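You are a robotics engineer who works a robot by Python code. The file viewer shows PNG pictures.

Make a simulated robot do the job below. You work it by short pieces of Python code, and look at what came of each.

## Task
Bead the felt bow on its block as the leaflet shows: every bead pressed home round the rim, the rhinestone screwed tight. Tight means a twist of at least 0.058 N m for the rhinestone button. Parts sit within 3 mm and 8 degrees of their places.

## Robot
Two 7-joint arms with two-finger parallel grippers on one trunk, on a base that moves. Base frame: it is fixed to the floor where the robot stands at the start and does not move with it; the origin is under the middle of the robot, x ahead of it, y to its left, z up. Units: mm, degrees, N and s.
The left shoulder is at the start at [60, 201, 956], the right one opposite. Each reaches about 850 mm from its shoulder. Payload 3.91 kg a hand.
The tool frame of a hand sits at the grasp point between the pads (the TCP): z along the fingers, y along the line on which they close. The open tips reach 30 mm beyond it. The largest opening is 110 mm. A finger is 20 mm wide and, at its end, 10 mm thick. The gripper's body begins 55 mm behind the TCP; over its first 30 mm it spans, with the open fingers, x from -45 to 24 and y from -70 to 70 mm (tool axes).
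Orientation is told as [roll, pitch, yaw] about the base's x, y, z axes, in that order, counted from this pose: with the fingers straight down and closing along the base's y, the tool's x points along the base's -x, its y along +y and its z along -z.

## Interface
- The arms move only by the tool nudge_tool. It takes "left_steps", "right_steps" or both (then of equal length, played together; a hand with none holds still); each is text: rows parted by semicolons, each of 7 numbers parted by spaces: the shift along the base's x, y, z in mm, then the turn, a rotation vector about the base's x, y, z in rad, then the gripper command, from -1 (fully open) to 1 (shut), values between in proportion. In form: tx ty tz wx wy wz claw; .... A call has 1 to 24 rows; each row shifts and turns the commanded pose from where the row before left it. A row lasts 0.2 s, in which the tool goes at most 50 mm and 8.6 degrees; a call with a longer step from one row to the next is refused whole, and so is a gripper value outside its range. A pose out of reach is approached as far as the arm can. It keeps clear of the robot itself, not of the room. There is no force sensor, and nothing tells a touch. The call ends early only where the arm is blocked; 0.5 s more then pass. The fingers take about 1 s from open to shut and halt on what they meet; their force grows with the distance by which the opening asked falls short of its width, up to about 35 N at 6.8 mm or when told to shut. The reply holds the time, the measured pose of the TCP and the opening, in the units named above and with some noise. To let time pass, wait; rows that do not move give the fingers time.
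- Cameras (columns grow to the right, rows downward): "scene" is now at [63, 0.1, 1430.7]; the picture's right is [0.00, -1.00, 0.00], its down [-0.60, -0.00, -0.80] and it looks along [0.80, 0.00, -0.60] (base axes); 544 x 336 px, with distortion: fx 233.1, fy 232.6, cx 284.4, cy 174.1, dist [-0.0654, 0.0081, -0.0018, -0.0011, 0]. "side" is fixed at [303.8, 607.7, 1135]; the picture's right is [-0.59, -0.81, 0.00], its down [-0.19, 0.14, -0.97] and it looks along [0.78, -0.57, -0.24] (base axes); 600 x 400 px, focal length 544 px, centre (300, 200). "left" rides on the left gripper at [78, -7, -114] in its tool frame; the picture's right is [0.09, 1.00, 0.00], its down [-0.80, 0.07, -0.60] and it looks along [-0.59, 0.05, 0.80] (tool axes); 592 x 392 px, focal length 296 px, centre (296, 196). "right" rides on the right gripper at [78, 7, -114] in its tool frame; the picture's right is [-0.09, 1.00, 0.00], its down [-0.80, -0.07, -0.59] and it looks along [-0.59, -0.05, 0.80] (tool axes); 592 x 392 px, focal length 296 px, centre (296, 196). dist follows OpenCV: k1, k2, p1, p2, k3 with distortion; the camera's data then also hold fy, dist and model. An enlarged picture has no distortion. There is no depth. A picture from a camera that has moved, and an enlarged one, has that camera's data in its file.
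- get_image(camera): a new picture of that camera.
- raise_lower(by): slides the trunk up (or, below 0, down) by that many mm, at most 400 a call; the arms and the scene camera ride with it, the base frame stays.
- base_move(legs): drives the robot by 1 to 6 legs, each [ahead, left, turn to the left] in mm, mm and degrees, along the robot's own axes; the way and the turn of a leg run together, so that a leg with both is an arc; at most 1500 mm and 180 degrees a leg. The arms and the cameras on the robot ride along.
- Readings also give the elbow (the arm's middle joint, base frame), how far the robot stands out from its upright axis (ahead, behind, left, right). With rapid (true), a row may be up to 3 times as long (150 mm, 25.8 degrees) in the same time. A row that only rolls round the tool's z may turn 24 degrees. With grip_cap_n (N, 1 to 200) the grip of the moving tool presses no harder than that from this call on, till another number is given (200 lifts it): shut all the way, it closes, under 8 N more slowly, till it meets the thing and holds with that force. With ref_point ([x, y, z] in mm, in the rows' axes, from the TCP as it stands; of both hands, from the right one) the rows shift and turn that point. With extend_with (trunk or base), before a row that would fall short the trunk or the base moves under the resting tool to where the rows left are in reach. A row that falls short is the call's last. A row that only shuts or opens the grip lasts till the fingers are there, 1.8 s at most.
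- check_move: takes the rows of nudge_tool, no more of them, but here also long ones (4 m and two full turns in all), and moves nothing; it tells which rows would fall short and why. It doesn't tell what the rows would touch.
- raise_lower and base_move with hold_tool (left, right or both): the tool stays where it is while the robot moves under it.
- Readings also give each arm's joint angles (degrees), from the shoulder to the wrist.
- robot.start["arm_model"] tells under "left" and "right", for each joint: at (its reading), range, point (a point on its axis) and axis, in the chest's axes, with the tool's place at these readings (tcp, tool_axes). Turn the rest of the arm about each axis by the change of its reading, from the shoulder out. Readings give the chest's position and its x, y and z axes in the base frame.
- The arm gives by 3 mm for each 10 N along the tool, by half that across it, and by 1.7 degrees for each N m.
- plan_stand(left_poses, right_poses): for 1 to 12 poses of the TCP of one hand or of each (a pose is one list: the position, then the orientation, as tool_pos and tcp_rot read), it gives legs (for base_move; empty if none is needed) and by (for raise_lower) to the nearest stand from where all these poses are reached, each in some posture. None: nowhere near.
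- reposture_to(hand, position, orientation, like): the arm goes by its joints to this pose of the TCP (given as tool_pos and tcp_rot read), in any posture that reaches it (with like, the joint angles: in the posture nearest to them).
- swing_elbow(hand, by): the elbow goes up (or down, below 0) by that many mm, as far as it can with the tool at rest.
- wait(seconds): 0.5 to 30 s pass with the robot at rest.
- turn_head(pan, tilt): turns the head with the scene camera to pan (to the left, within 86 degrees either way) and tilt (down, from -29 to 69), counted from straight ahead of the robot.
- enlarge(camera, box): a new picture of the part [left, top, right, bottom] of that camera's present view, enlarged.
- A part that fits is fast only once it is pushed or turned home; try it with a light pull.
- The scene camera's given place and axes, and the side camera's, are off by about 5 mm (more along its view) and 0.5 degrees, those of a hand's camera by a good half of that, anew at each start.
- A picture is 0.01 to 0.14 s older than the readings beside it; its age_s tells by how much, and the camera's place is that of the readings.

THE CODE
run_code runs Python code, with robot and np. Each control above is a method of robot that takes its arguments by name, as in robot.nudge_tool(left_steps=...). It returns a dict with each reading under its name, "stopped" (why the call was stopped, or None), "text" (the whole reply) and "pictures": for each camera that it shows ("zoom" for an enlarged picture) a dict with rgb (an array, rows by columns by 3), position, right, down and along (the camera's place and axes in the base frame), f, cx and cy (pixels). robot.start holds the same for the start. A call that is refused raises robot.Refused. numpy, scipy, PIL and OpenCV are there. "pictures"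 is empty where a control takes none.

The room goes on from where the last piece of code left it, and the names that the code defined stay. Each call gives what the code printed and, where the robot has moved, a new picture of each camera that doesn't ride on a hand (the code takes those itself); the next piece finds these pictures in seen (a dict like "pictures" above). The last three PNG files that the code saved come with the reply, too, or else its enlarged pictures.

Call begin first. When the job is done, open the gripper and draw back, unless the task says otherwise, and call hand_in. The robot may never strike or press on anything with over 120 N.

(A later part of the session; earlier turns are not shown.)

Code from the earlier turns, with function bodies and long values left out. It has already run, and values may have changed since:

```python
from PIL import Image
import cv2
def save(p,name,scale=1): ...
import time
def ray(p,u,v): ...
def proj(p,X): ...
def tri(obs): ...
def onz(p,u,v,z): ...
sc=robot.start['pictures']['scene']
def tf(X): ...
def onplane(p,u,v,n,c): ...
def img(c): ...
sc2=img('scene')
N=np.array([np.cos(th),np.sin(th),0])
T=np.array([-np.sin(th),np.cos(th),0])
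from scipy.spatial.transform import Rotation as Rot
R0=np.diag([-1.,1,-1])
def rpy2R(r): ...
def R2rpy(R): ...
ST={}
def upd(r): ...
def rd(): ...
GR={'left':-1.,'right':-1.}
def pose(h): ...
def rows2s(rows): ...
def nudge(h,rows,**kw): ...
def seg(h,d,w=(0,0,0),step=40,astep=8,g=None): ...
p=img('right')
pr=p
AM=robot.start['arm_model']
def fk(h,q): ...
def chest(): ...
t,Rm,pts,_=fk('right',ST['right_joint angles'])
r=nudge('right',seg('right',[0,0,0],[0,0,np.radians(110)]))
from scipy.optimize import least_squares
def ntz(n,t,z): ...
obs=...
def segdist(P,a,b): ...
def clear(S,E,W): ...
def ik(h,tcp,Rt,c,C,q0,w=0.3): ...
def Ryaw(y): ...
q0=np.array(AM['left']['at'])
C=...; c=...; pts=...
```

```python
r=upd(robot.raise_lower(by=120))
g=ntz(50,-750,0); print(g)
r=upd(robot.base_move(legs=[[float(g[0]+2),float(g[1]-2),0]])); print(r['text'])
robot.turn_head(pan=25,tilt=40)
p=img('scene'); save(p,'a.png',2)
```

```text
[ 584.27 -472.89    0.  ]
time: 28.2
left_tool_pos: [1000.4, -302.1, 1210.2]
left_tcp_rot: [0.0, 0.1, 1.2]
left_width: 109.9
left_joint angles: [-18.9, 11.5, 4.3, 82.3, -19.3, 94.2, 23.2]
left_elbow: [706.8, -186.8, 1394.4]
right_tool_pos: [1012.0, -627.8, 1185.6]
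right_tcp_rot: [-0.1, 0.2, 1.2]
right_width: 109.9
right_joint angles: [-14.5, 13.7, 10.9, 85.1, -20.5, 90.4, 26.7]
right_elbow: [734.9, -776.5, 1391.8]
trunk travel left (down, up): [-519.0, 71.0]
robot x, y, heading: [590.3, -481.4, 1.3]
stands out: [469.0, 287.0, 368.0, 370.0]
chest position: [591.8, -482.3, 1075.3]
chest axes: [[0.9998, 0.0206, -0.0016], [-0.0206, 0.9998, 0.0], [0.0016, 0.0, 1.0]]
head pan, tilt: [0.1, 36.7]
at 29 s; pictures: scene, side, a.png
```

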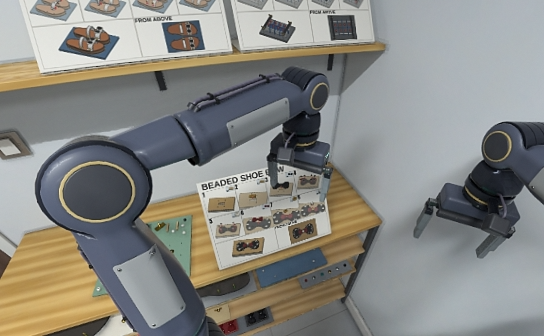

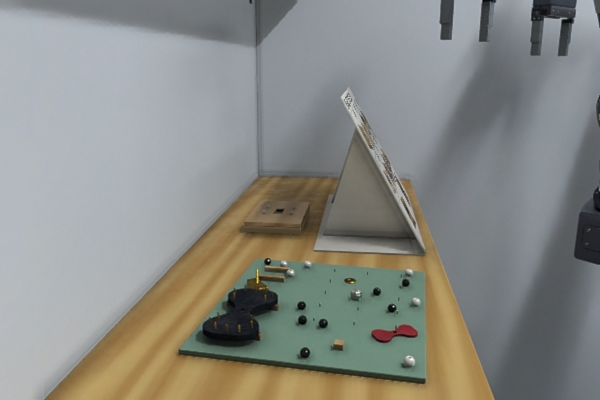

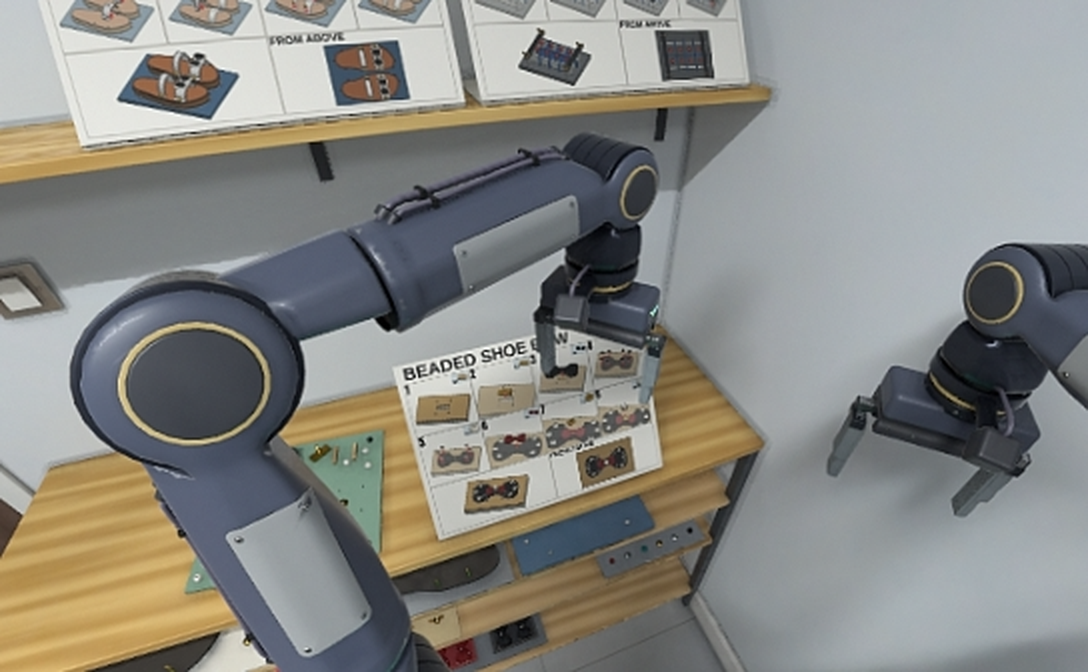

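```python
def goto(h,P,R=None,step=40,astep=8,g=None,**kw):
    p,Rc=pose(h)
    w=np.zeros(3) if R is None else Rot.from_matrix(R@Rc.T).as_rotvec()
    return nudge(h,seg(h,np.array(P,float)-p,w,step,astep,g),**kw)
Rt=Rot.from_rotvec(-T*np.radians(28)).as_matrix()@Ryaw(47.2)
r=goto('left',ntz(440,-900,1170),Rt); print(r['text'])
p=img('left'); save(p,'a.png',2)
```

```text
time: 31.3
left_tool_pos: [957.6, -288.5, 1171.0]
left_tcp_rot: [-0.3, -28.1, 47.5]
left_width: 109.9
left_joint angles: [-28.2, 0.7, 7.6, 109.2, -44.7, 81.2, 90.2]
left_elbow: [650.1, -166.6, 1391.7]
right_tool_pos: [1011.7, -627.6, 1185.7]
right_tcp_rot: [-0.1, 0.2, 1.2]
right_width: 109.9
right_joint angles: [-14.5, 13.8, 10.9, 85.1, -20.5, 90.4, 26.7]
right_elbow: [734.9, -776.5, 1391.8]
left joints allow a turn about the tool's z of: [260.0, -80.0]
trunk travel left (down, up): [-519.0, 71.0]
robot x, y, heading: [590.2, -481.3, 1.3]
stands out: [468.0, 287.0, 390.0, 370.0]
chest position: [592.9, -482.5, 1074.4]
chest axes: [[0.9998, 0.0206, -0.0011], [-0.0206, 0.9998, -0.0001], [0.0011, 0.0001, 1.0]]
head pan, tilt: [24.9, 40.0]
at 31 s; pictures: scene, side, a.png
```

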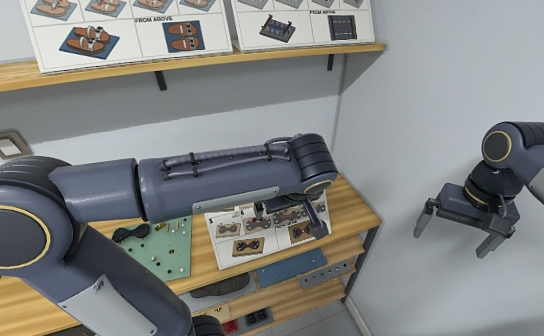

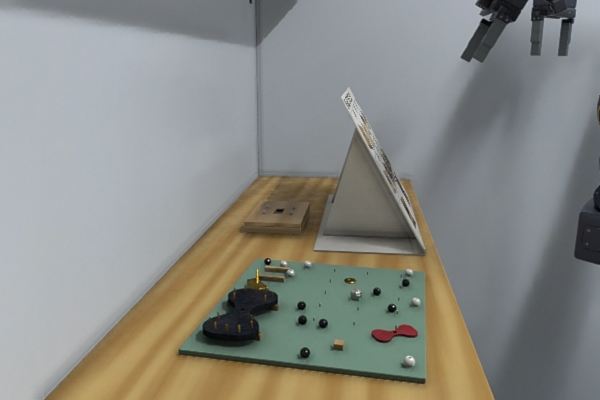

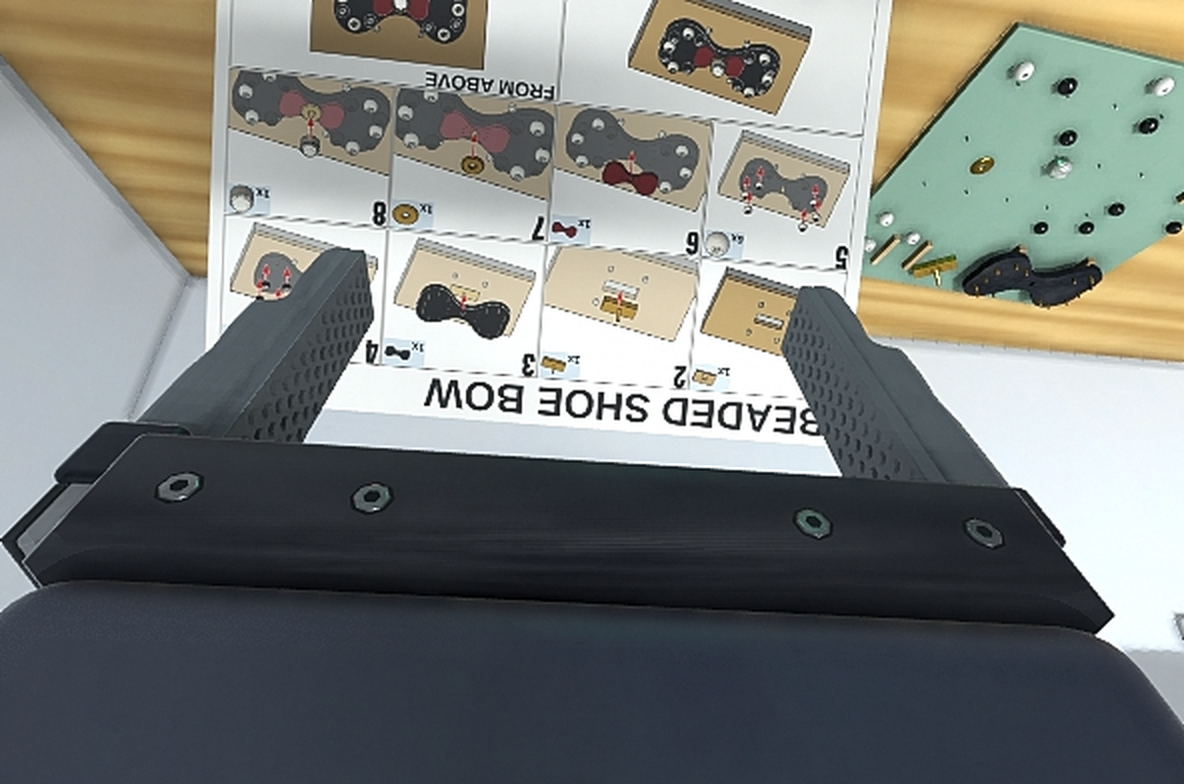

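```python
Rt=Rot.from_rotvec(-T*np.radians(20)).as_matrix()@Ryaw(47.2)
r=goto('left',ntz(430,-930,1140),Rt)
def zoom(c,box): return robot.enlarge(camera=c,box=[int(round(b)) for b in box])['pictures']['zoom']
def zat(c,p,X,w):
    u,v=proj(p,X); H,W=p['rgb'].shape[:2]; h=w*H/W
    l=np.clip(u-w/2,0,W-w); t=np.clip(v-h/2,0,H-h)
    return zoom(c,[l,t,l+w,t+h])
p=img('left')
def lf(s,t): return ntz(535+148*s,t,815+265*s)
ims=[zat('left',p,lf(s,t),w)['rgb'][::-1,::-1] for s,t,w in [(0.19,-1000,110),(0.19,-800,110),(0.45,-850,110),(0.45,-760,110)]]
def grid(ims,nc,name):
    H=max(i.shape[0] for i in ims); W=max(i.shape[1] for i in ims); nr=-(-len(ims)//nc)
    G=np.zeros((H*nr,W*nc,3),'uint8')
    for k,i in enumerate(ims): G[(k//nc)*H:(k//nc)*H+i.shape[0],(k%nc)*W:(k%nc)*W+i.shape[1]]=i
    Image.fromarray(G).save(name)
grid(ims,2,'a.png')
ims=[zat('left',p,lf(s,t),w)['rgb'][::-1,::-1] for s,t,w in [(0.45,-950,110),(0.45,-1050,110),(0.72,-850,110),(0.72,-950,110)]]
grid(ims,2,'b.png'); save(p,'c.png',2)
```

```text
at 33 s; pictures: scene, side, a.png, b.png, c.png
```

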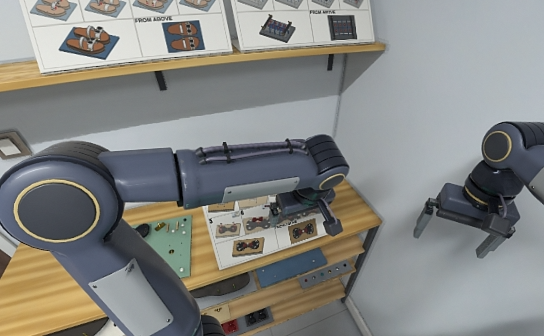

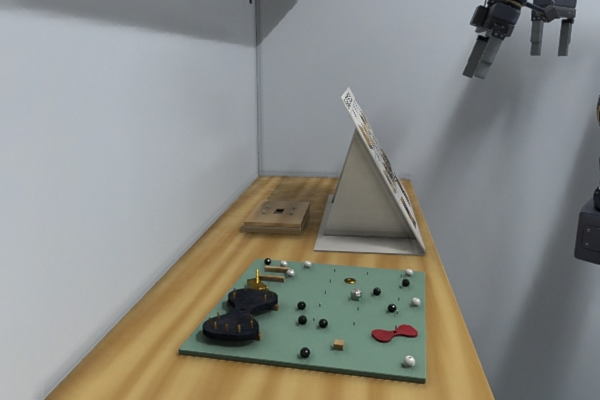

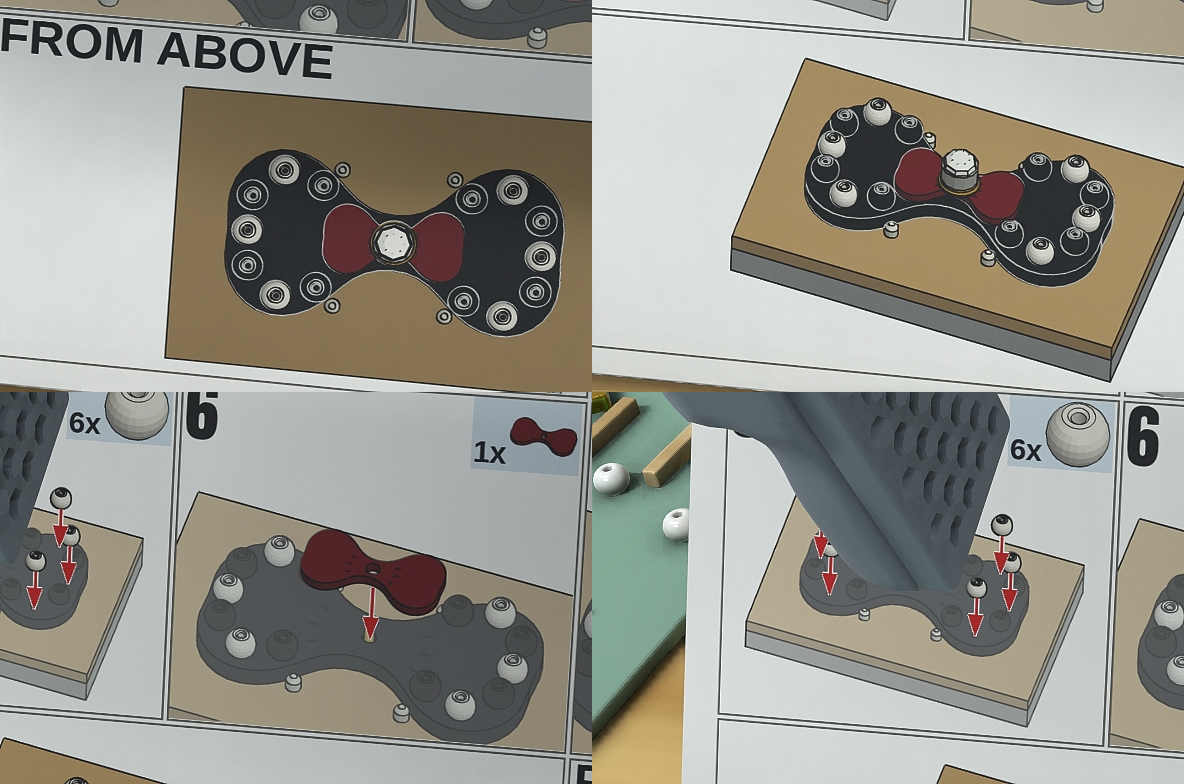

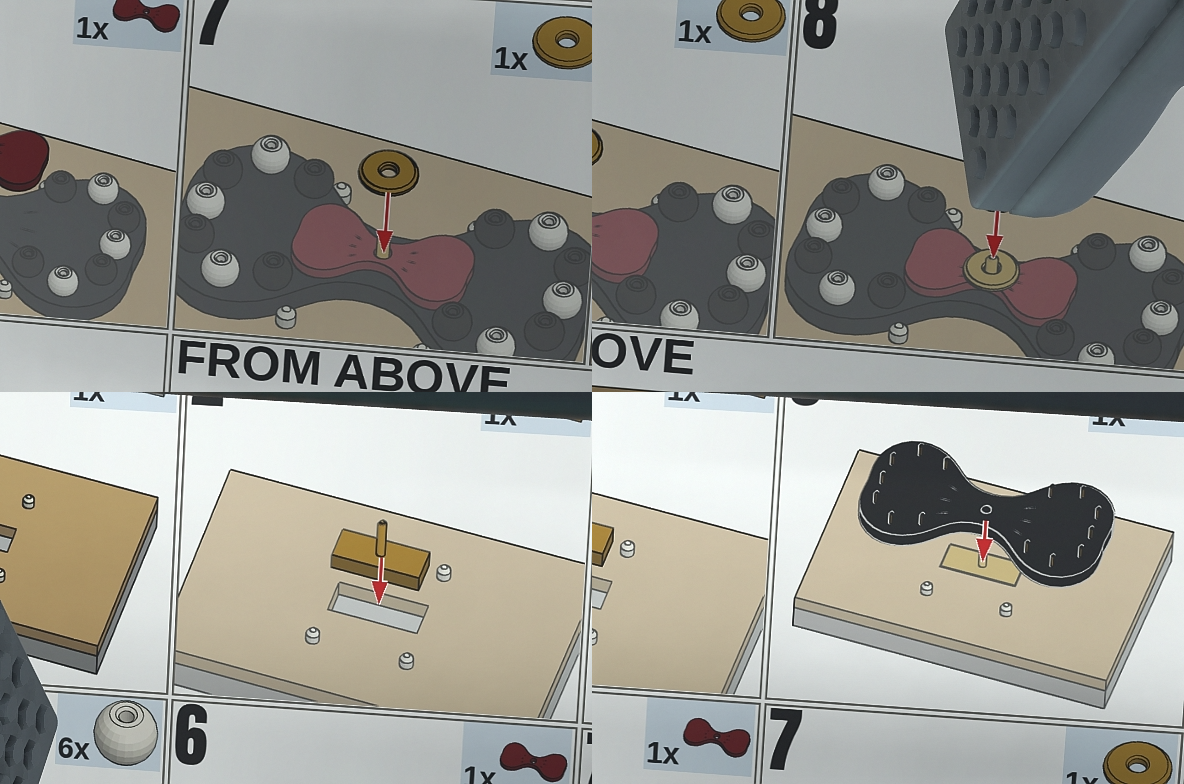

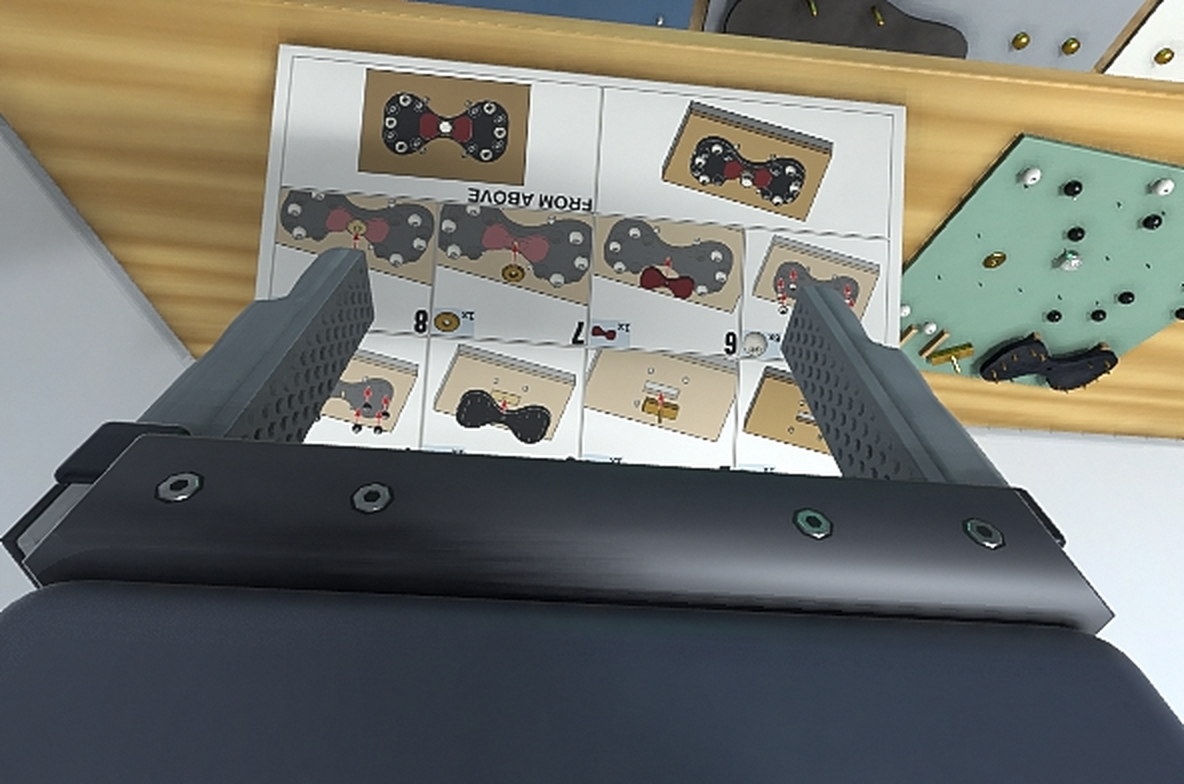

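```python
for uv in [(420,2),(800,45),(1100,74),(280,45),(905,106),(1023,134)]: print(tf(onz(p,uv[0]/2,uv[1]/2,815)))
scn=img('scene')
for uv in [(765,445),(400,562),(150,635)]: print('edge',tf(onz(scn,uv[0]/2,uv[1]/2,815)))
print('leg',tf(onz(scn,686/2,604/2,0)), 'baseboard',tf(onz(scn,722/2,668/2,0)))
print('shelf',[ (tf(x),e) for x,e in [tri([(scn,770/2,88/2),(sc2,896/2,297/2),(sc,716/2,30/2)]),tri([(scn,80/2,146/2),(sc2,612/2,302/2),(sc,404/2,29/2)]),tri([(scn,326/2,179/2),(sc2,641/2,351/2),(sc,455/2,101/2)])]])
r=goto('left',ntz(480,-560,1100),Ryaw(47.2)); print(r['text'])
```

```text
[  501.03 -1040.12   815.  ]
[ 504.25 -795.15  815.  ]
[ 503.89 -588.6   815.  ]
[  536.13 -1137.87   815.  ]
[ 537.76 -706.04  815.  ]
[ 550.25 -609.46  815.  ]
edge [  502.26 -1339.72   815.  ]
edge [ 520.92 -643.05  815.  ]
edge [ 528.38 -277.73  815.  ]
leg [  514.18 -1326.29     0.  ] baseboard [  316.39 -1328.65     0.  ]
shelf [(array([  738.41, -1352.21,  1398.86]), [4.415118776302541, 3.163927233746327, 7.021877478480348]), (array([ 755.82, -464.34, 1412.92]), [0.6365230938270766, 2.3378522835269244, 2.786567330805276]), (array([ 952.67, -672.91, 1275.65]), [1.497855496929723, 2.6401470615084994, 3.977404751029484])]
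time: 35.8
left_tool_pos: [735.8, -31.1, 1101.0]
left_tcp_rot: [-0.2, 0.0, 47.1]
left_width: 109.9
left_joint angles: [-10.9, -35.9, -36.6, 114.9, -38.9, 87.2, 23.5]
left_elbow: [450.3, -155.9, 1317.4]
right_tool_pos: [1012.7, -628.3, 1187.0]
right_tcp_rot: [-0.1, 0.2, 1.2]
right_width: 109.9
right_joint angles: [-14.4, 13.8, 10.9, 85.1, -20.6, 90.3, 26.7]
right_elbow: [738.7, -775.1, 1389.7]
left joints allow a turn about the tool's z of: [220.0, -220.0]
trunk travel left (down, up): [-519.0, 71.0]
robot x, y, heading: [590.2, -481.3, 1.3]
stands out: [468.0, 287.0, 506.0, 369.0]
chest position: [591.9, -482.9, 1076.1]
chest axes: [[0.9998, 0.0206, -0.0006], [-0.0206, 0.9998, -0.0005], [0.0006, 0.0005, 1.0]]
head pan, tilt: [24.9, 40.0]
at 36 s; pictures: scene, side
```

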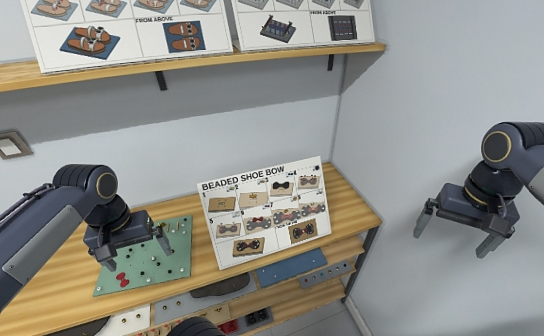

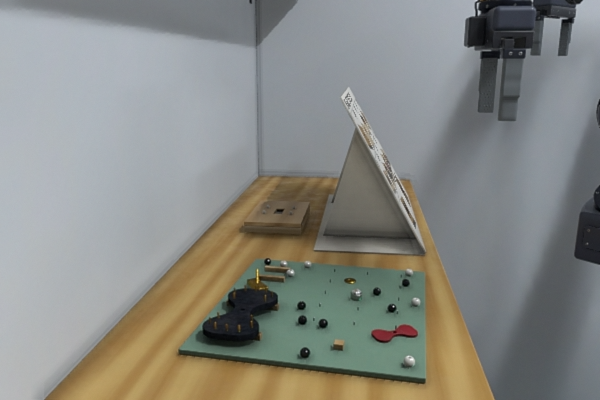

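```python
def base_to(n,t):
    x,y,h=ST['robot x, y, heading']; g=ntz(n,t,0); d=np.array([g[0]-x,g[1]-y]); a=np.radians(h)
    return upd(robot.base_move(legs=[[float(d[0]*np.cos(a)+d[1]*np.sin(a)),float(-d[0]*np.sin(a)+d[1]*np.cos(a)),0]]))
r=base_to(130,-745); print(tf(np.r_[ST['robot x, y, heading'][:2],0]),ST['robot x, y, heading'])
r=base_to(160,-745); print(tf(np.r_[ST['robot x, y, heading'][:2],0])); print(r['text'])
p=img('left'); save(p,'a.png',2)
```

```text
[ 128.92 -748.1     0.  ] [636.5, -413.7, 1.4]
[ 158.61 -743.37    0.  ]
time: 38.5
left_tool_pos: [800.4, 62.4, 1099.9]
left_tcp_rot: [-0.2, 0.0, 47.2]
left_width: 109.9
left_joint angles: [-10.9, -35.9, -36.6, 114.9, -38.9, 87.2, 23.5]
left_elbow: [510.9, -64.0, 1319.9]
right_tool_pos: [1077.2, -533.5, 1186.8]
right_tcp_rot: [0.0, 0.2, 1.3]
right_width: 109.9
right_joint angles: [-14.4, 13.8, 10.9, 85.1, -20.6, 90.3, 26.7]
right_elbow: [802.8, -684.8, 1390.8]
trunk travel left (down, up): [-520.0, 70.0]
robot x, y, heading: [653.2, -388.7, 1.3]
stands out: [468.0, 287.0, 506.0, 369.0]
chest position: [656.8, -389.6, 1075.1]
chest axes: [[0.9997, 0.0224, -0.0008], [-0.0224, 0.9997, -0.0007], [0.0008, 0.0008, 1.0]]
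head pan, tilt: [24.9, 40.0]
at 38 s; pictures: scene, side, a.png
```

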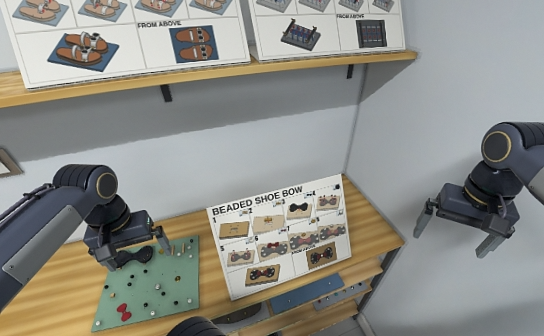

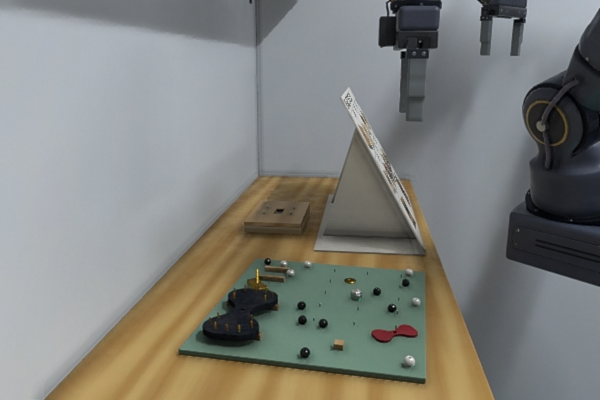

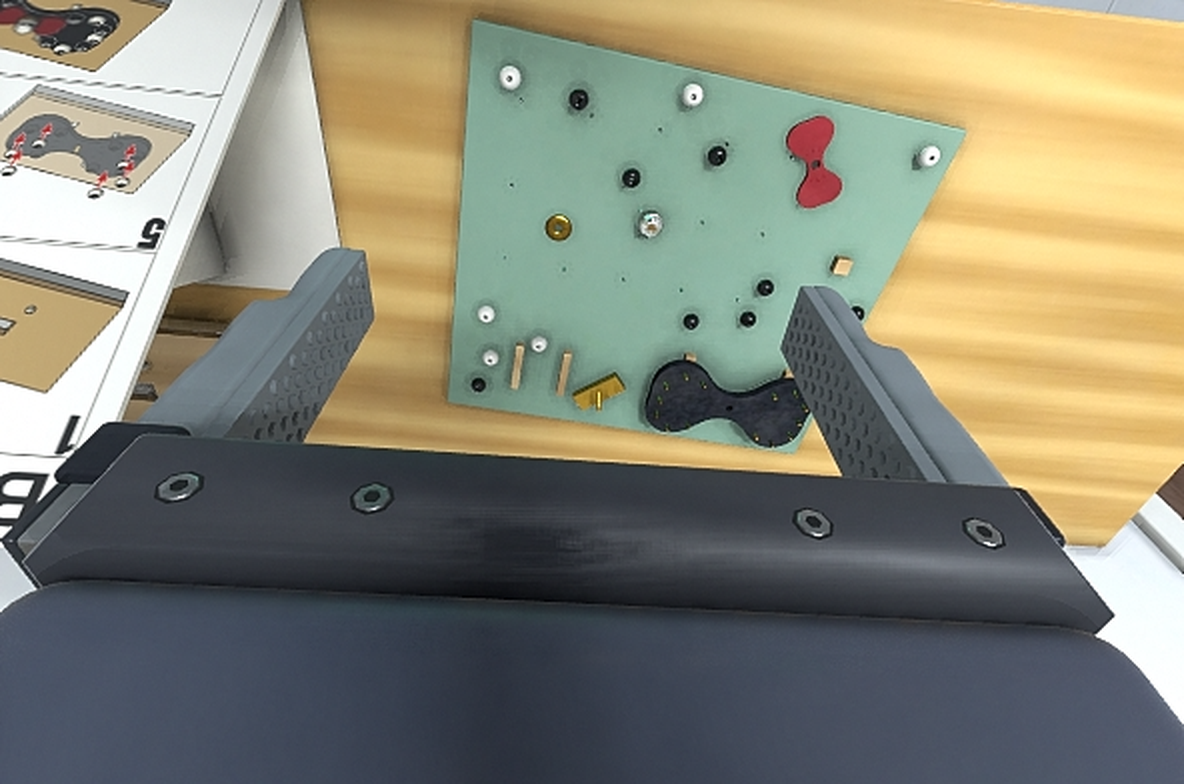

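```python
for i in range(4):
    p=img('left'); print(p['position'],np.round(p['along'],4).tolist(),np.round(p['right'],4).tolist())
for i in range(3):
    r=upd(robot.wait(seconds=0.5)); print(r['left_tool_pos'],r['left_tcp_rot'],r['left_width'])
    p=img('left'); P,R=pose('left'); print('  ',R.T@(p['position']-P),np.round(R.T@p['right'],4).tolist(),np.round(R.T@p['along'],4).tolist())
def status(h='left'):
    P,R=pose(h); c,C=chest(); _,_,pts,_=fk(h,ST[h+'_joint angles']); pts=pts@C.T+c
    print(h,'ntz',tf(P),'rpy',ST[h+'_tcp_rot'],'w',ST[h+'_width'],'q',ST[h+'_joint angles'],'elb',tf(pts[3]),clear(pts[1],pts[3],pts[5]))
status()
r=goto('left',ntz(680,-490,980),Ryaw(47.2)); status()
p=img('left'); save(p,'a.png',2)
```

```text
[ 753.5   -0.8 1213.7] [0.3654, 0.4684, -0.8044] [-0.7919, 0.6107, -0.004]
[ 753.5   -0.8 1213.7] [0.3654, 0.4684, -0.8044] [-0.7919, 0.6107, -0.004]
[ 753.5   -0.8 1213.7] [0.3654, 0.4684, -0.8044] [-0.7919, 0.6107, -0.004]
[ 753.5   -0.8 1213.7] [0.3654, 0.4684, -0.8044] [-0.7919, 0.6107, -0.004]
[800.1, 62.1, 1100.1] [-0.2, 0.0, 47.2] 109.9
   [  78.1    -8.93 -113.67] [0.09, 0.996, 0.0005] [-0.5922, 0.0531, 0.804]
[800.1, 62.1, 1100.1] [-0.2, 0.0, 47.2] 109.9
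   [  78.16   -8.86 -113.67] [0.09, 0.9959, 0.0005] [-0.5922, 0.0531, 0.804]
[800.1, 62.1, 1100.1] [-0.2, 0.0, 47.2] 109.9
   [  78.24   -8.93 -113.67] [0.09, 0.996, 0.0005] [-0.5923, 0.053, 0.804]
left ntz [ 589.19 -544.86 1100.1 ] rpy [-0.2, 0.0, 47.2] w 109.9 q [-10.9, -35.9, -36.6, 114.9, -38.9, 87.2, 23.5] elb [ 302.77 -418.77 1319.39] {'leaf': 236, 'shelf': 113, 'wall': 317}
left ntz [ 676.99 -490.    979.3 ] rpy [-0.2, 0.1, 47.2] w 109.9 q [-39.5, -27.4, -86.6, 107.9, -45.3, 63.8, 12.8] elb [ 402.8  -425.93 1323.19] {'leaf': 182, 'shelf': 139, 'wall': 229}
at 42 s; pictures: scene, side, a.png
```

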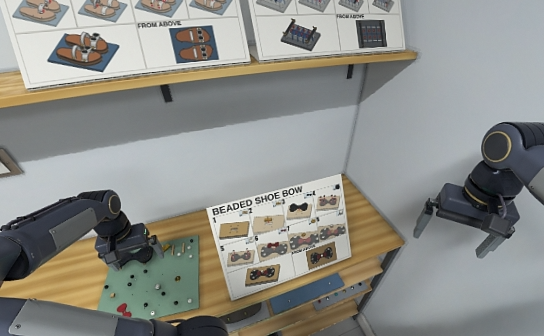

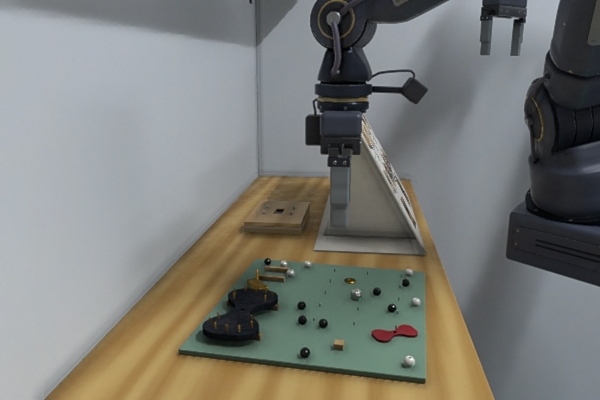

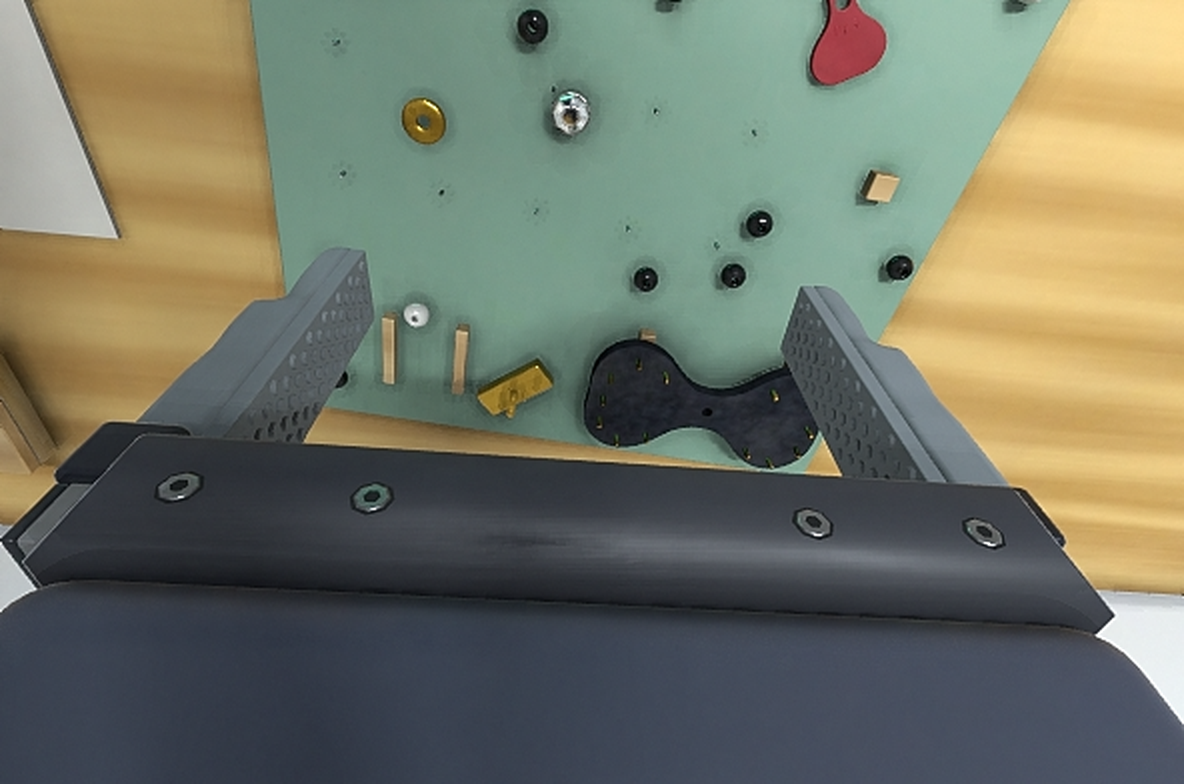

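```python
from scipy.ndimage import map_coordinates, gaussian_filter
p0=dict(position=np.array([753.5,-0.8,1213.7]),along=np.array([0.3654,0.4684,-0.8044]),right=np.array([-0.7919,0.6107,-0.004]),f=296.,cx=296.,cy=196.)
p0['down']=np.cross(p0['along'],p0['right'])
BE={}
for i,uv in enumerate([(510,77),(693,95),(929,156),(486,313),(490,357),(539,344)]): BE['w%d'%i]=onz(p0,uv[0]/2,uv[1]/2,828)
for i,uv in enumerate([(578,99),(716,156),(631,177),(765,287),(748,319),(691,321),(478,384),(858,313)]): BE['b%d'%i]=onz(p0,uv[0]/2,uv[1]/2,828)
def visible(p,X,m=12):
    u,v=proj(p,X)
    if not(m<u<592-m and m<v<215+u*0.05-m): return False
    if ST['left_width']>100:
        for poly in ([(165,124),(186,124),(190,160),(150,222),(20,222),(120,148)],[(398,143),(415,143),(460,175),(520,245),(420,240),(388,172)]):
            if cv2.pointPolygonTest(np.array(poly,'float32'),(float(u),float(v)),True)>-m: return False
    return True
def camax(p): return np.array([p['right'],p['down'],p['along']],float).T
def fit_sphere(z,X,rad=6,srch=0.5,iters=2,ang=None,dbg=None):
    im=np.stack([gaussian_filter(z['rgb'][...,k].astype(float),1.0) for k in range(3)],-1)
    o=np.array(z['position']); d=np.array(X)-o; al=np.arcsin(rad/np.linalg.norm(d)); d=d/np.linalg.norm(d)
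    rng=np.random.default_rng(0)
    for it in range(iters):
        e1=np.array(z['right'])-d*(d@z['right']); e1/=np.linalg.norm(e1); e2=np.cross(d,e1)
        ph=np.radians(np.arange(0,360,3.)) if ang is None else np.radians(ang)
        s=al*np.linspace(1-srch,1+srch,121)
        D=np.cos(s)[None,:,None]*d+np.sin(s)[None,:,None]*(np.cos(ph)[:,None,None]*e1+np.sin(ph)[:,None,None]*e2)
        uv=proj(z,o+100*D)
        pr=np.stack([map_coordinates(im[...,k],[uv[...,1]-0.5,uv[...,0]-0.5],order=1,mode='nearest') for k in range(3)],-1)
        g=np.linalg.norm(np.gradient(pr,axis=1),axis=-1); j=g.argmax(1); E=D[np.arange(len(ph)),j]
        best=None; tol=1.0/z['f']
        for _ in range(400):
            idx=rng.choice(len(E),3,replace=False)
            try: n=np.linalg.solve(E[idx],np.ones(3))
            except: continue
            nn=np.linalg.norm(n)
            if nn<=1: continue
            a=np.arccos(1/nn)
            if not .7*al<a<1.35*al: continue
            res=np.abs(np.arccos(np.clip(E@n/nn,-1,1))-a); sc_=np.sum(np.clip(1-(res/(1.5*tol))**2,0,1))
            if best is None or sc_>best[0]: best=(sc_,res<1.5*tol)
        if best is None: return None
        n=np.linalg.lstsq(E[best[1]],np.ones(best[1].sum()),rcond=None)[0]; d=n/np.linalg.norm(n); al=np.arccos(1/np.linalg.norm(n)); srch=0.12
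    if dbg is not None:
        I=z['rgb'].copy()
        for e,ok in zip(E,best[1]):
            u,v=proj(z,o+100*e); cv2.circle(I,(int(u),int(v)),1,(255,0,0) if ok else (0,0,255),-1)
        u,v=proj(z,o+100*d); u=int(np.clip(u,98,592-98)); v=int(np.clip(v,98,I.shape[0]-98)); dbg.append(I[v-98:v+98,u-98:u+98])
    return d,al,best[1].mean()
VIEWS=[]
def beadview(dbg=None):
    p=img('left'); o={}
    for k,X in BE.items():
        if visible(p,X):
            z=zat('left',p,X,99); f=fit_sphere(z,X,6.5,dbg=dbg)
            if f and f[2]>0.5: o[k]=(camax(p).T@f[0],f[1],f[2])
    VIEWS.append(dict(pos=np.array(p['position']),A=camax(p),o=o,tool=pose('left'))); return p,o
t0=time.time(); dbg=[]; p,o=beadview(dbg); print(time.time()-t0); grid(dbg,4,'a.png')
for k,v in o.items(): print(k,np.linalg.norm(BE[k]-p['position'])*np.sin(v[1]),v[2])
z=zoom('left',[200,100,299,166]); print({k:v for k,v in z.items() if k!='rgb'},z['rgb'].shape)
```

```text
5.854378700256348
w5 6.14569161177606 1.0
b2 6.036466816575057 0.9666666666666667
b3 6.0744303687736165 0.8916666666666667
b4 5.940682260576659 0.8583333333333333
b5 5.928695892454675 0.9333333333333333
b7 6.0609680696813975 0.7666666666666667
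{'position': array([ 772.7,   99.7, 1094.5]), 'right': array([-0.79,  0.61, -0.  ]), 'down': array([0.49, 0.64, 0.59]), 'along': array([ 0.36,  0.47, -0.81]), 'f': 1758.3, 'cx': 572.2, 'cy': 570.2, 'age_s': 0.032} (392, 592, 3)
at 42 s; pictures: a.png
```

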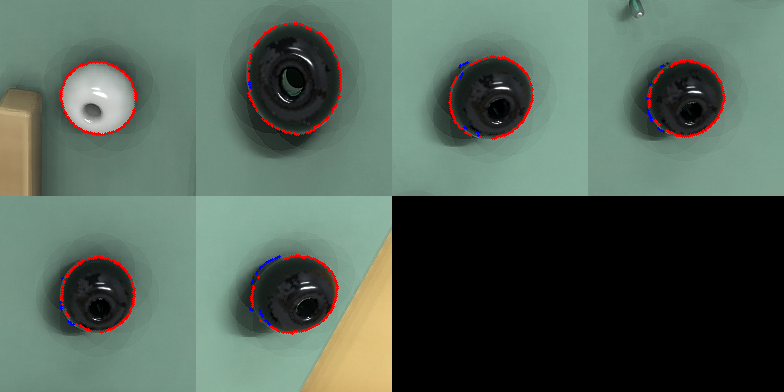

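```python
def Rtilt(yaw,px=0,py=0): return Ryaw(yaw)@Rot.from_euler('xy',[px,py],degrees=True).as_matrix()
for (n,t,z_,y,px,py) in [(640,-500,960,47,0,0),(690,-450,960,0,0,0),(720,-450,970,-45,0,0),(730,-480,970,-90,0,0),(700,-480,960,-20,12,-12),(660,-530,980,90,0,0),(690,-530,970,125,0,0),(720,-530,930,60,-12,0),(650,-480,940,30,0,14)]:
    r=goto('left',ntz(n,t,z_),Rtilt(y,px,py)); robot.wait(seconds=0.5); status(); p,o=beadview(); print(list(o))
```

```text
left ntz [ 640.61 -501.2   959.6 ] rpy [0.2, 0.2, 47.2] w 109.9 q [-32.2, -26.7, -83.0, 116.7, -46.9, 57.8, 15.1] elb [ 385.3  -431.07 1331.09] {'leaf': 167, 'shelf': 173, 'wall': 265}
['w2', 'w4', 'w5', 'b1', 'b2', 'b4', 'b5']
left ntz [ 691.92 -447.69  960.4 ] rpy [-0.1, -0.1, -0.4] w 109.9 q [-44.3, -40.4, -87.4, 102.0, -57.7, 71.2, -33.7] elb [ 402.91 -373.6  1265.18] {'leaf': 214, 'shelf': 155, 'wall': 215}
['w0', 'b0', 'b1', 'b2', 'b3', 'b4', 'b5']
left ntz [ 719.64 -449.96  970.5 ] rpy [-0.2, -0.5, -44.8] w 109.9 q [-51.4, -46.6, -84.3, 95.6, -63.2, 80.2, -75.3] elb [ 425.37 -356.68 1227.96] {'leaf': 220, 'shelf': 141, 'wall': 185}
['w1', 'w5', 'b1', 'b3', 'b4', 'b5']
left ntz [ 731.26 -480.76  968.5 ] rpy [0.3, 0.1, -90.2] w 109.9 q [-56.6, -50.4, -81.1, 97.2, -68.4, 84.4, -113.0] elb [ 445.37 -351.2  1203.6 ] {'leaf': 190, 'shelf': 141, 'wall': 176}
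['w3', 'w5', 'b2', 'b4', 'b5']
left ntz [ 697.61 -479.89  960.  ] rpy [-12.2, -12.1, -19.7] w 109.9 q [-51.0, -47.8, -87.6, 93.6, -47.5, 81.4, -58.1] elb [ 423.59 -353.77 1220.86] {'leaf': 235, 'shelf': 158, 'wall': 184}
['w0', 'w3', 'w4', 'w5', 'b0', 'b2', 'b5', 'b6']
left ntz [ 661.73 -531.66  979.6 ] rpy [0.4, 0.2, 90.4] w 109.9 q [-34.2, -7.1, -90.9, 113.9, -23.2, 51.1, 43.6] elb [ 419.92 -529.39 1382.4 ] {'leaf': 146, 'shelf': 139, 'wall': 243}
['w1', 'w3', 'w4', 'b1', 'b2', 'b3', 'b4', 'b5', 'b6']
left ntz [ 691.04 -529.32  969.5 ] rpy [-0.4, 0.2, 124.6] w 109.9 q [-58.0, -12.5, -111.0, 109.2, -29.2, 52.3, 83.3] elb [ 441.79 -502.22 1364.  ] {'leaf': 142, 'shelf': 132, 'wall': 216}
['w1', 'w5', 'b0', 'b2', 'b3', 'b4', 'b5']
left ntz [ 719.39 -530.05  930.6 ] rpy [11.9, -0.1, 59.9] w 109.9 q [-75.6, -27.9, -114.3, 105.6, -59.3, 64.9, 45.4] elb [ 495.82 -449.27 1302.98] {'leaf': 93, 'shelf': 145, 'wall': 178}
['w3', 'w5', 'b3', 'b4', 'b5', 'b7']
left ntz [ 648.86 -479.79  940.5 ] rpy [0.0, 13.6, 29.7] w 109.9 q [-53.2, -29.9, -101.2, 107.0, -50.2, 72.1, -1.0] elb [ 439.04 -418.05 1303.86] {'leaf': 161, 'shelf': 164, 'wall': 211}
['w0', 'w1', 'w2', 'b0', 'b1', 'b2', 'b4', 'b5']
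at 63 s; pictures: scene, side, 169_zoom.png, 170_zoom.png, 171_zoom.png
```

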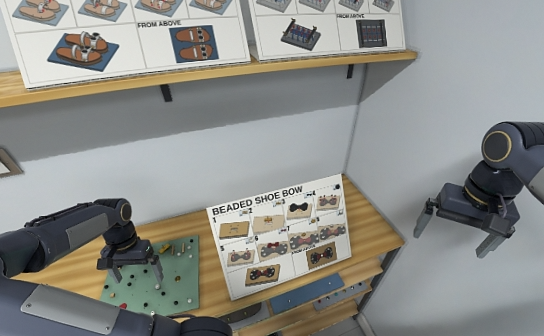

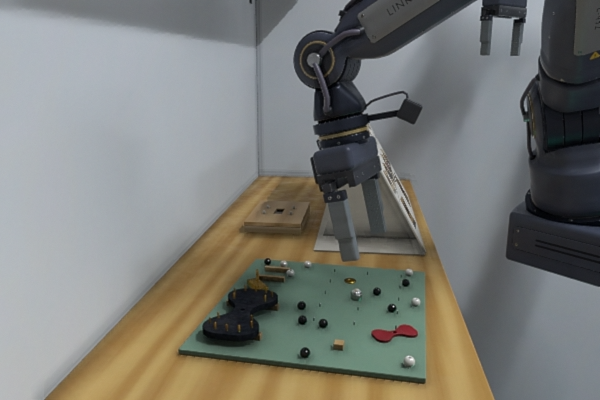

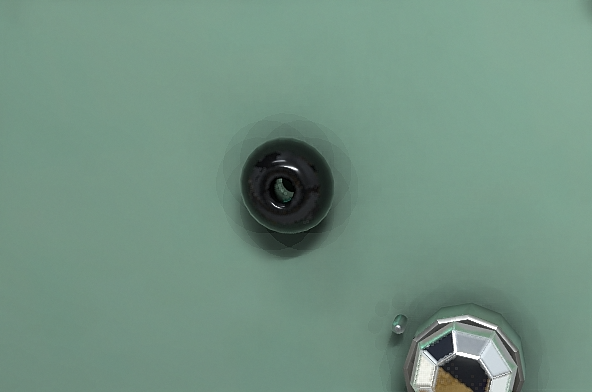

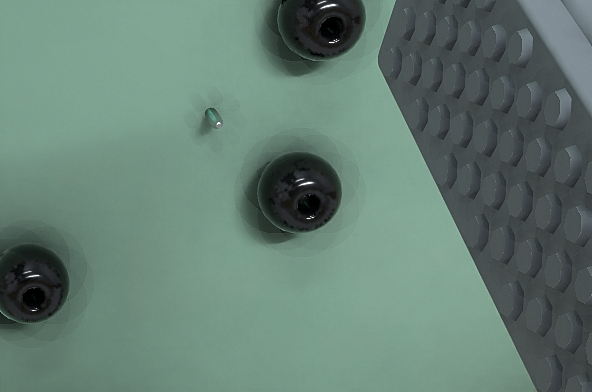

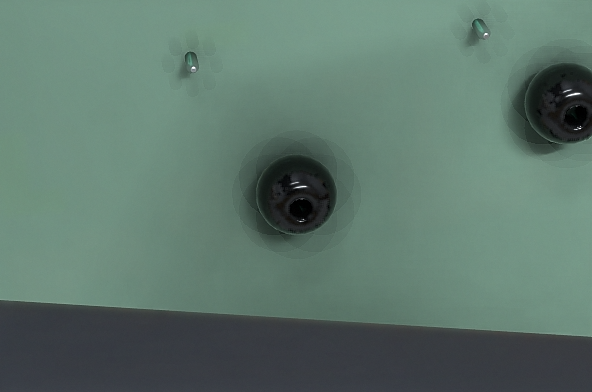

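```python
keys=[k for k in BE if sum(k in v['o'] for v in VIEWS)>=1]
def ba(x,ret=False):
    dt=x[:3]; dR=Rot.from_rotvec(x[3:6]).as_matrix(); zb=x[6]; rad=x[7]; P=x[8:].reshape(-1,2); res=[]; info=[]
    for vi,v in enumerate(VIEWS):
        o=v['pos']+v['A']@dt; A=v['A']@dR
        for k,(d,al,q) in v['o'].items():
            X=np.r_[P[keys.index(k)],zb]; e=A.T@(X-o); L=np.linalg.norm(e); rr=(e/L-d)*L
            res+=list(rr)+[0.5*(np.sin(al)*L-rad)]; info.append((vi,k,A@rr,np.sin(al)*L))
    return info if ret else np.array(res)
x0=np.r_[np.zeros(6),828,6,np.array([BE[k][:2] for k in keys]).ravel()]
s=least_squares(ba,x0,loss='soft_l1',f_scale=0.2,x_scale='jac'); print(s.x[:3],np.degrees(s.x[3:6]),s.x[6:8],np.std(ba(s.x)))
for vi in range(len(VIEWS)):
    rr=np.array([i[2] for i in ba(s.x,True) if i[0]==vi]); P,R=VIEWS[vi]['tool']
    print(vi,rr.mean(0),rr.std(0),'cam in tool',R.T@(VIEWS[vi]['pos']-P))
Image.new('RGB',(8,8)).save('a.png')
```

```text
[0.86 2.58 3.84] [ 0.02  0.4  -0.21] [834.     5.91] 0.5240504565873907
0 [0.02 0.29 0.08] [0.07 0.29 0.09] cam in tool [  79.03   -9.62 -115.03]
1 [-0.58  0.35 -0.02] [0.14 0.23 0.22] cam in tool [  77.93   -8.3  -113.06]
2 [ 0.41 -0.32  0.23] [0.72 0.46 0.1 ] cam in tool [  78.35   -8.55 -113.22]
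3 [-0.53  0.41 -0.11] [0.57 0.57 0.3 ] cam in tool [  76.24   -6.07 -114.95]
4 [-0.17  0.66  0.09] [1.43 0.56 0.3 ] cam in tool [  77.27   -7.47 -115.01]
5 [ 0.26 -0.34  0.3 ] [0.14 0.33 0.14] cam in tool [  75.94   -5.48 -113.93]
6 [ 0.11 -0.21 -0.13] [0.19 0.17 0.1 ] cam in tool [  78.55   -6.86 -113.78]
7 [-0.16  0.7   0.49] [0.24 1.51 0.77] cam in tool [  79.65   -7.72 -113.77]
8 [-0.5  -0.76 -0.49] [0.23 0.37 0.11] cam in tool [  77.88   -7.92 -115.76]
9 [ 0.49  0.23 -0.05] [0.17 0.25 0.1 ] cam in tool [  77.79   -8.93 -114.31]
at 63 s; pictures: a.png
```

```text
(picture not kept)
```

```python
for i in ba(s.x,True): print(i[0],i[1],i[2],round(i[3],2),round(VIEWS[i[0]]['o'][i[1]][2],2))
```

```text
0 w5 [0.05 0.65 0.18] 5.96 1.0
0 b2 [0.03 0.66 0.01] 5.86 0.97
0 b3 [-0.14  0.03  0.02] 5.91 0.89
0 b4 [ 0.08 -0.13 -0.06] 5.77 0.86
0 b5 [0.03 0.22 0.11] 5.76 0.93
0 b7 [0.06 0.31 0.21] 5.9 0.77
1 w2 [-0.7   0.16  0.4 ] 5.96 1.0
1 w4 [-0.71  0.75 -0.37] 5.95 0.91
1 w5 [-0.36  0.26 -0.16] 5.96 1.0
1 b1 [-0.46  0.61  0.15] 5.89 0.98
1 b2 [-0.79  0.36 -0.1 ] 5.85 0.95
1 b4 [-0.54  0.07 -0.04] 5.76 0.87
1 b5 [-0.52  0.25 -0.01] 5.75 0.96
2 w0 [-0.64 -0.5   0.11] 6.49 0.6
2 b0 [-0.5  -0.5   0.15] 6.06 0.55
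2 b1 [-0.05 -1.16  0.33] 6.04 0.52
2 b2 [1.07 0.39 0.22] 5.86 0.98
2 b3 [ 1.   -0.23  0.17] 5.79 0.82
2 b4 [ 1.   -0.36  0.22] 5.81 0.94
2 b5 [0.98 0.11 0.43] 5.77 0.99
3 w1 [-1.11  0.03  0.04] 6.26 0.71
3 w5 [-0.15  1.31 -0.66] 5.97 0.94
3 b1 [-1.51 -0.51  0.34] 5.93 0.53
3 b3 [-0.05  0.51 -0.1 ] 5.9 0.94
3 b4 [-0.13  0.33 -0.06] 5.89 0.95
3 b5 [-0.21  0.8  -0.23] 5.89 1.0
4 w3 [1.23 0.62 0.08] 5.97 0.92
4 w5 [1.57 0.27 0.4 ] 5.99 1.0
4 b2 [-2.34 -0.08  0.4 ] 5.87 0.61
4 b4 [-0.45  0.91 -0.07] 6.05 0.56
4 b5 [-0.87  1.56 -0.38] 6.01 0.53
5 w0 [ 0.17 -0.03  0.13] 5.99 1.0
5 w3 [ 0.14 -0.24  0.26] 5.96 0.88
5 w4 [ 0.3  -0.14  0.36] 5.96 0.88
5 w5 [ 0.44 -0.59  0.57] 5.98 0.95
5 b0 [ 0.53 -0.12  0.27] 5.81 0.98
5 b2 [ 0.15 -0.6   0.41] 5.85 0.99
5 b5 [ 0.16 -0.99  0.14] 5.86 0.92
5 b6 [0.22 0.01 0.25] 5.77 0.93
6 w1 [ 0.46 -0.09 -0.17] 5.95 1.0
6 w3 [-0.02 -0.08 -0.01] 5.96 1.0
6 w4 [ 0.08 -0.03  0.05] 5.97 1.0
6 b1 [ 0.36 -0.09 -0.13] 5.87 0.92
6 b2 [ 0.14 -0.4  -0.09] 5.88 0.97
6 b3 [-0.08 -0.41 -0.22] 5.88 0.82
6 b4 [ 0.02 -0.45 -0.31] 5.89 0.78
6 b5 [ 0.14 -0.33 -0.19] 5.88 0.82
6 b6 [-0.15 -0.02 -0.07] 5.75 0.99
7 w1 [-0.13 -0.06  0.07] 5.95 0.96
7 w5 [-0.09 -0.4  -0.15] 5.98 1.0
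7 b0 [-0.17  0.05  0.05] 5.91 0.98
7 b2 [-0.44 -0.36  0.14] 5.89 0.98
7 b3 [0.06 3.13 1.67] 5.96 0.61
7 b4 [0.2  3.   1.72] 5.94 0.62
7 b5 [-0.54 -0.47 -0.09] 5.87 0.9
8 w3 [-0.97 -0.03 -0.36] 5.99 1.0
8 w5 [-0.41 -0.65 -0.36] 5.99 1.0
8 b3 [-0.45 -1.08 -0.52] 5.91 0.88
8 b4 [-0.49 -1.15 -0.68] 5.91 0.88
8 b5 [-0.48 -0.91 -0.48] 5.91 0.92
8 b7 [-0.22 -0.73 -0.55] 5.86 0.86
9 w0 [ 0.36  0.43 -0.1 ] 5.97 1.0
9 w1 [ 0.77  0.48 -0.1 ] 5.95 1.0
9 w2 [ 0.38 -0.12 -0.23] 5.97 1.0
9 b0 [ 0.67  0.54 -0.04] 5.87 0.98
9 b1 [ 0.66  0.39 -0.01] 5.88 0.96
9 b2 [0.37 0.19 0.04] 5.86 1.0
9 b4 [ 0.28 -0.13 -0.05] 5.89 0.81
9 b5 [0.44 0.04 0.12] 5.75 0.96
at 63 s; pictures: none, as the robot has not moved
```

```python
def ba2(x,sp,sr,ret=False):
    dt=x[:3]; dR=Rot.from_rotvec(x[3:6]).as_matrix(); zb=x[6]; nv=len(VIEWS); V=x[8:8+6*nv].reshape(-1,6); P=x[8+6*nv:].reshape(-1,2); res=[]; info=[]
    for vi,v in enumerate(VIEWS):
        o=v['pos']+v['A']@dt+V[vi,:3]; A=Rot.from_rotvec(V[vi,3:]).as_matrix()@v['A']@dR
        res+=list(V[vi,:3]/sp*0.06)+list(V[vi,3:]/np.radians(sr)*0.06)
        for k,(d,al,q) in v['o'].items():
            if q<0.75: continue
            d=d*np.array([1+x[7],1+x[7],1]); d=d/np.linalg.norm(d)
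            X=np.r_[P[keys.index(k)],zb]; e=A.T@(X-o); L=np.linalg.norm(e); rr=(e/L-d)*L
            res+=list(rr); info.append(rr)
            if k[0]=='w': res.append(0.5*(np.sin(al)*L-5.97))
    res.append(x[7]*1e3*FL)
    return np.array(info) if ret else np.array(res)
for sp,sr,FL in [(0.01,0.002,1),(0.5,0.002,1),(0.5,0.1,1),(0.5,0.1,0.001),(0.01,0.002,0.001)]:
    x0=np.r_[s.x[:7],0,np.zeros(6*len(VIEWS)),s.x[8:]]
    s2=least_squares(ba2,x0,args=(sp,sr),loss='soft_l1',f_scale=0.15,x_scale='jac',max_nfev=30)
    print(sp,sr,s2.x[:3],np.degrees(s2.x[3:6]),s2.x[6],s2.x[7],'rms',np.std(ba2(s2.x,sp,sr,True)))
    V=s2.x[8:8+6*len(VIEWS)].reshape(-1,6)
    if sp>0.1 and FL==1: print(np.c_[V[:,:3],np.degrees(V[:,3:])])
```

```text
0.01 0.002 [-0.8   1.68  4.96] [ 0.05  0.92 -0.52] 832.213561260315 4.5954055801614136e-06 rms 0.31995582277521345
0.5 0.002 [1.   1.85 4.78] [-0.    0.41  0.07] 833.190906576299 -6.800119368623084e-07 rms 0.04568009016040772
[[ 0.19  0.43 -0.17 -0.   -0.    0.  ]
 [-0.76  0.23  0.38  0.    0.   -0.  ]
 [ 0.93 -0.04  0.35 -0.   -0.    0.  ]
 [-0.4   0.45 -1.58  0.    0.    0.  ]
 [ 0.55  0.07 -0.17  0.   -0.    0.  ]
 [-0.62 -0.86  0.57 -0.    0.    0.  ]
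 [ 0.35 -0.26  0.46  0.    0.   -0.  ]
 [-0.43  0.13  0.17  0.    0.   -0.  ]
 [-0.17 -0.58 -1.09 -0.   -0.    0.  ]
 [ 0.4   0.27  0.35 -0.   -0.    0.  ]]
0.5 0.1 [1.43 0.97 5.28] [-0.07  0.35  0.02] 832.0524095310925 -2.174505735448436e-06 rms 0.022382505807644733
[[ 0.1   0.34 -0.28  0.04 -0.03  0.04]
 [-0.39  0.08  0.3   0.06  0.12 -0.06]
 [ 0.49  0.05  0.19 -0.01 -0.08  0.03]
 [-0.05  0.14 -0.97  0.1   0.14  0.04]
 [ 0.21 -0.   -0.1   0.03 -0.02  0.04]
 [-0.66 -0.61  0.54  0.    0.03  0.01]
 [ 0.4  -0.41  0.31  0.05  0.03 -0.03]
 [-0.2   0.02  0.14  0.05  0.06 -0.02]
 [-0.13 -0.19 -0.7  -0.12 -0.04 -0.03]
 [ 0.19  0.55  0.36 -0.03 -0.09  0.01]]
0.5 0.1 [1.34 0.97 5.12] [-0.06  0.37 -0.  ] 832.0927366363355 -0.001364484541201851 rms 0.02179870046770033
0.01 0.002 [-0.8   1.61  5.71] [ 0.03  0.92 -0.51] 832.204894962091 0.003318150052167592 rms 0.3196293220768685
at 63 s; pictures: none, as the robot has not moved
```

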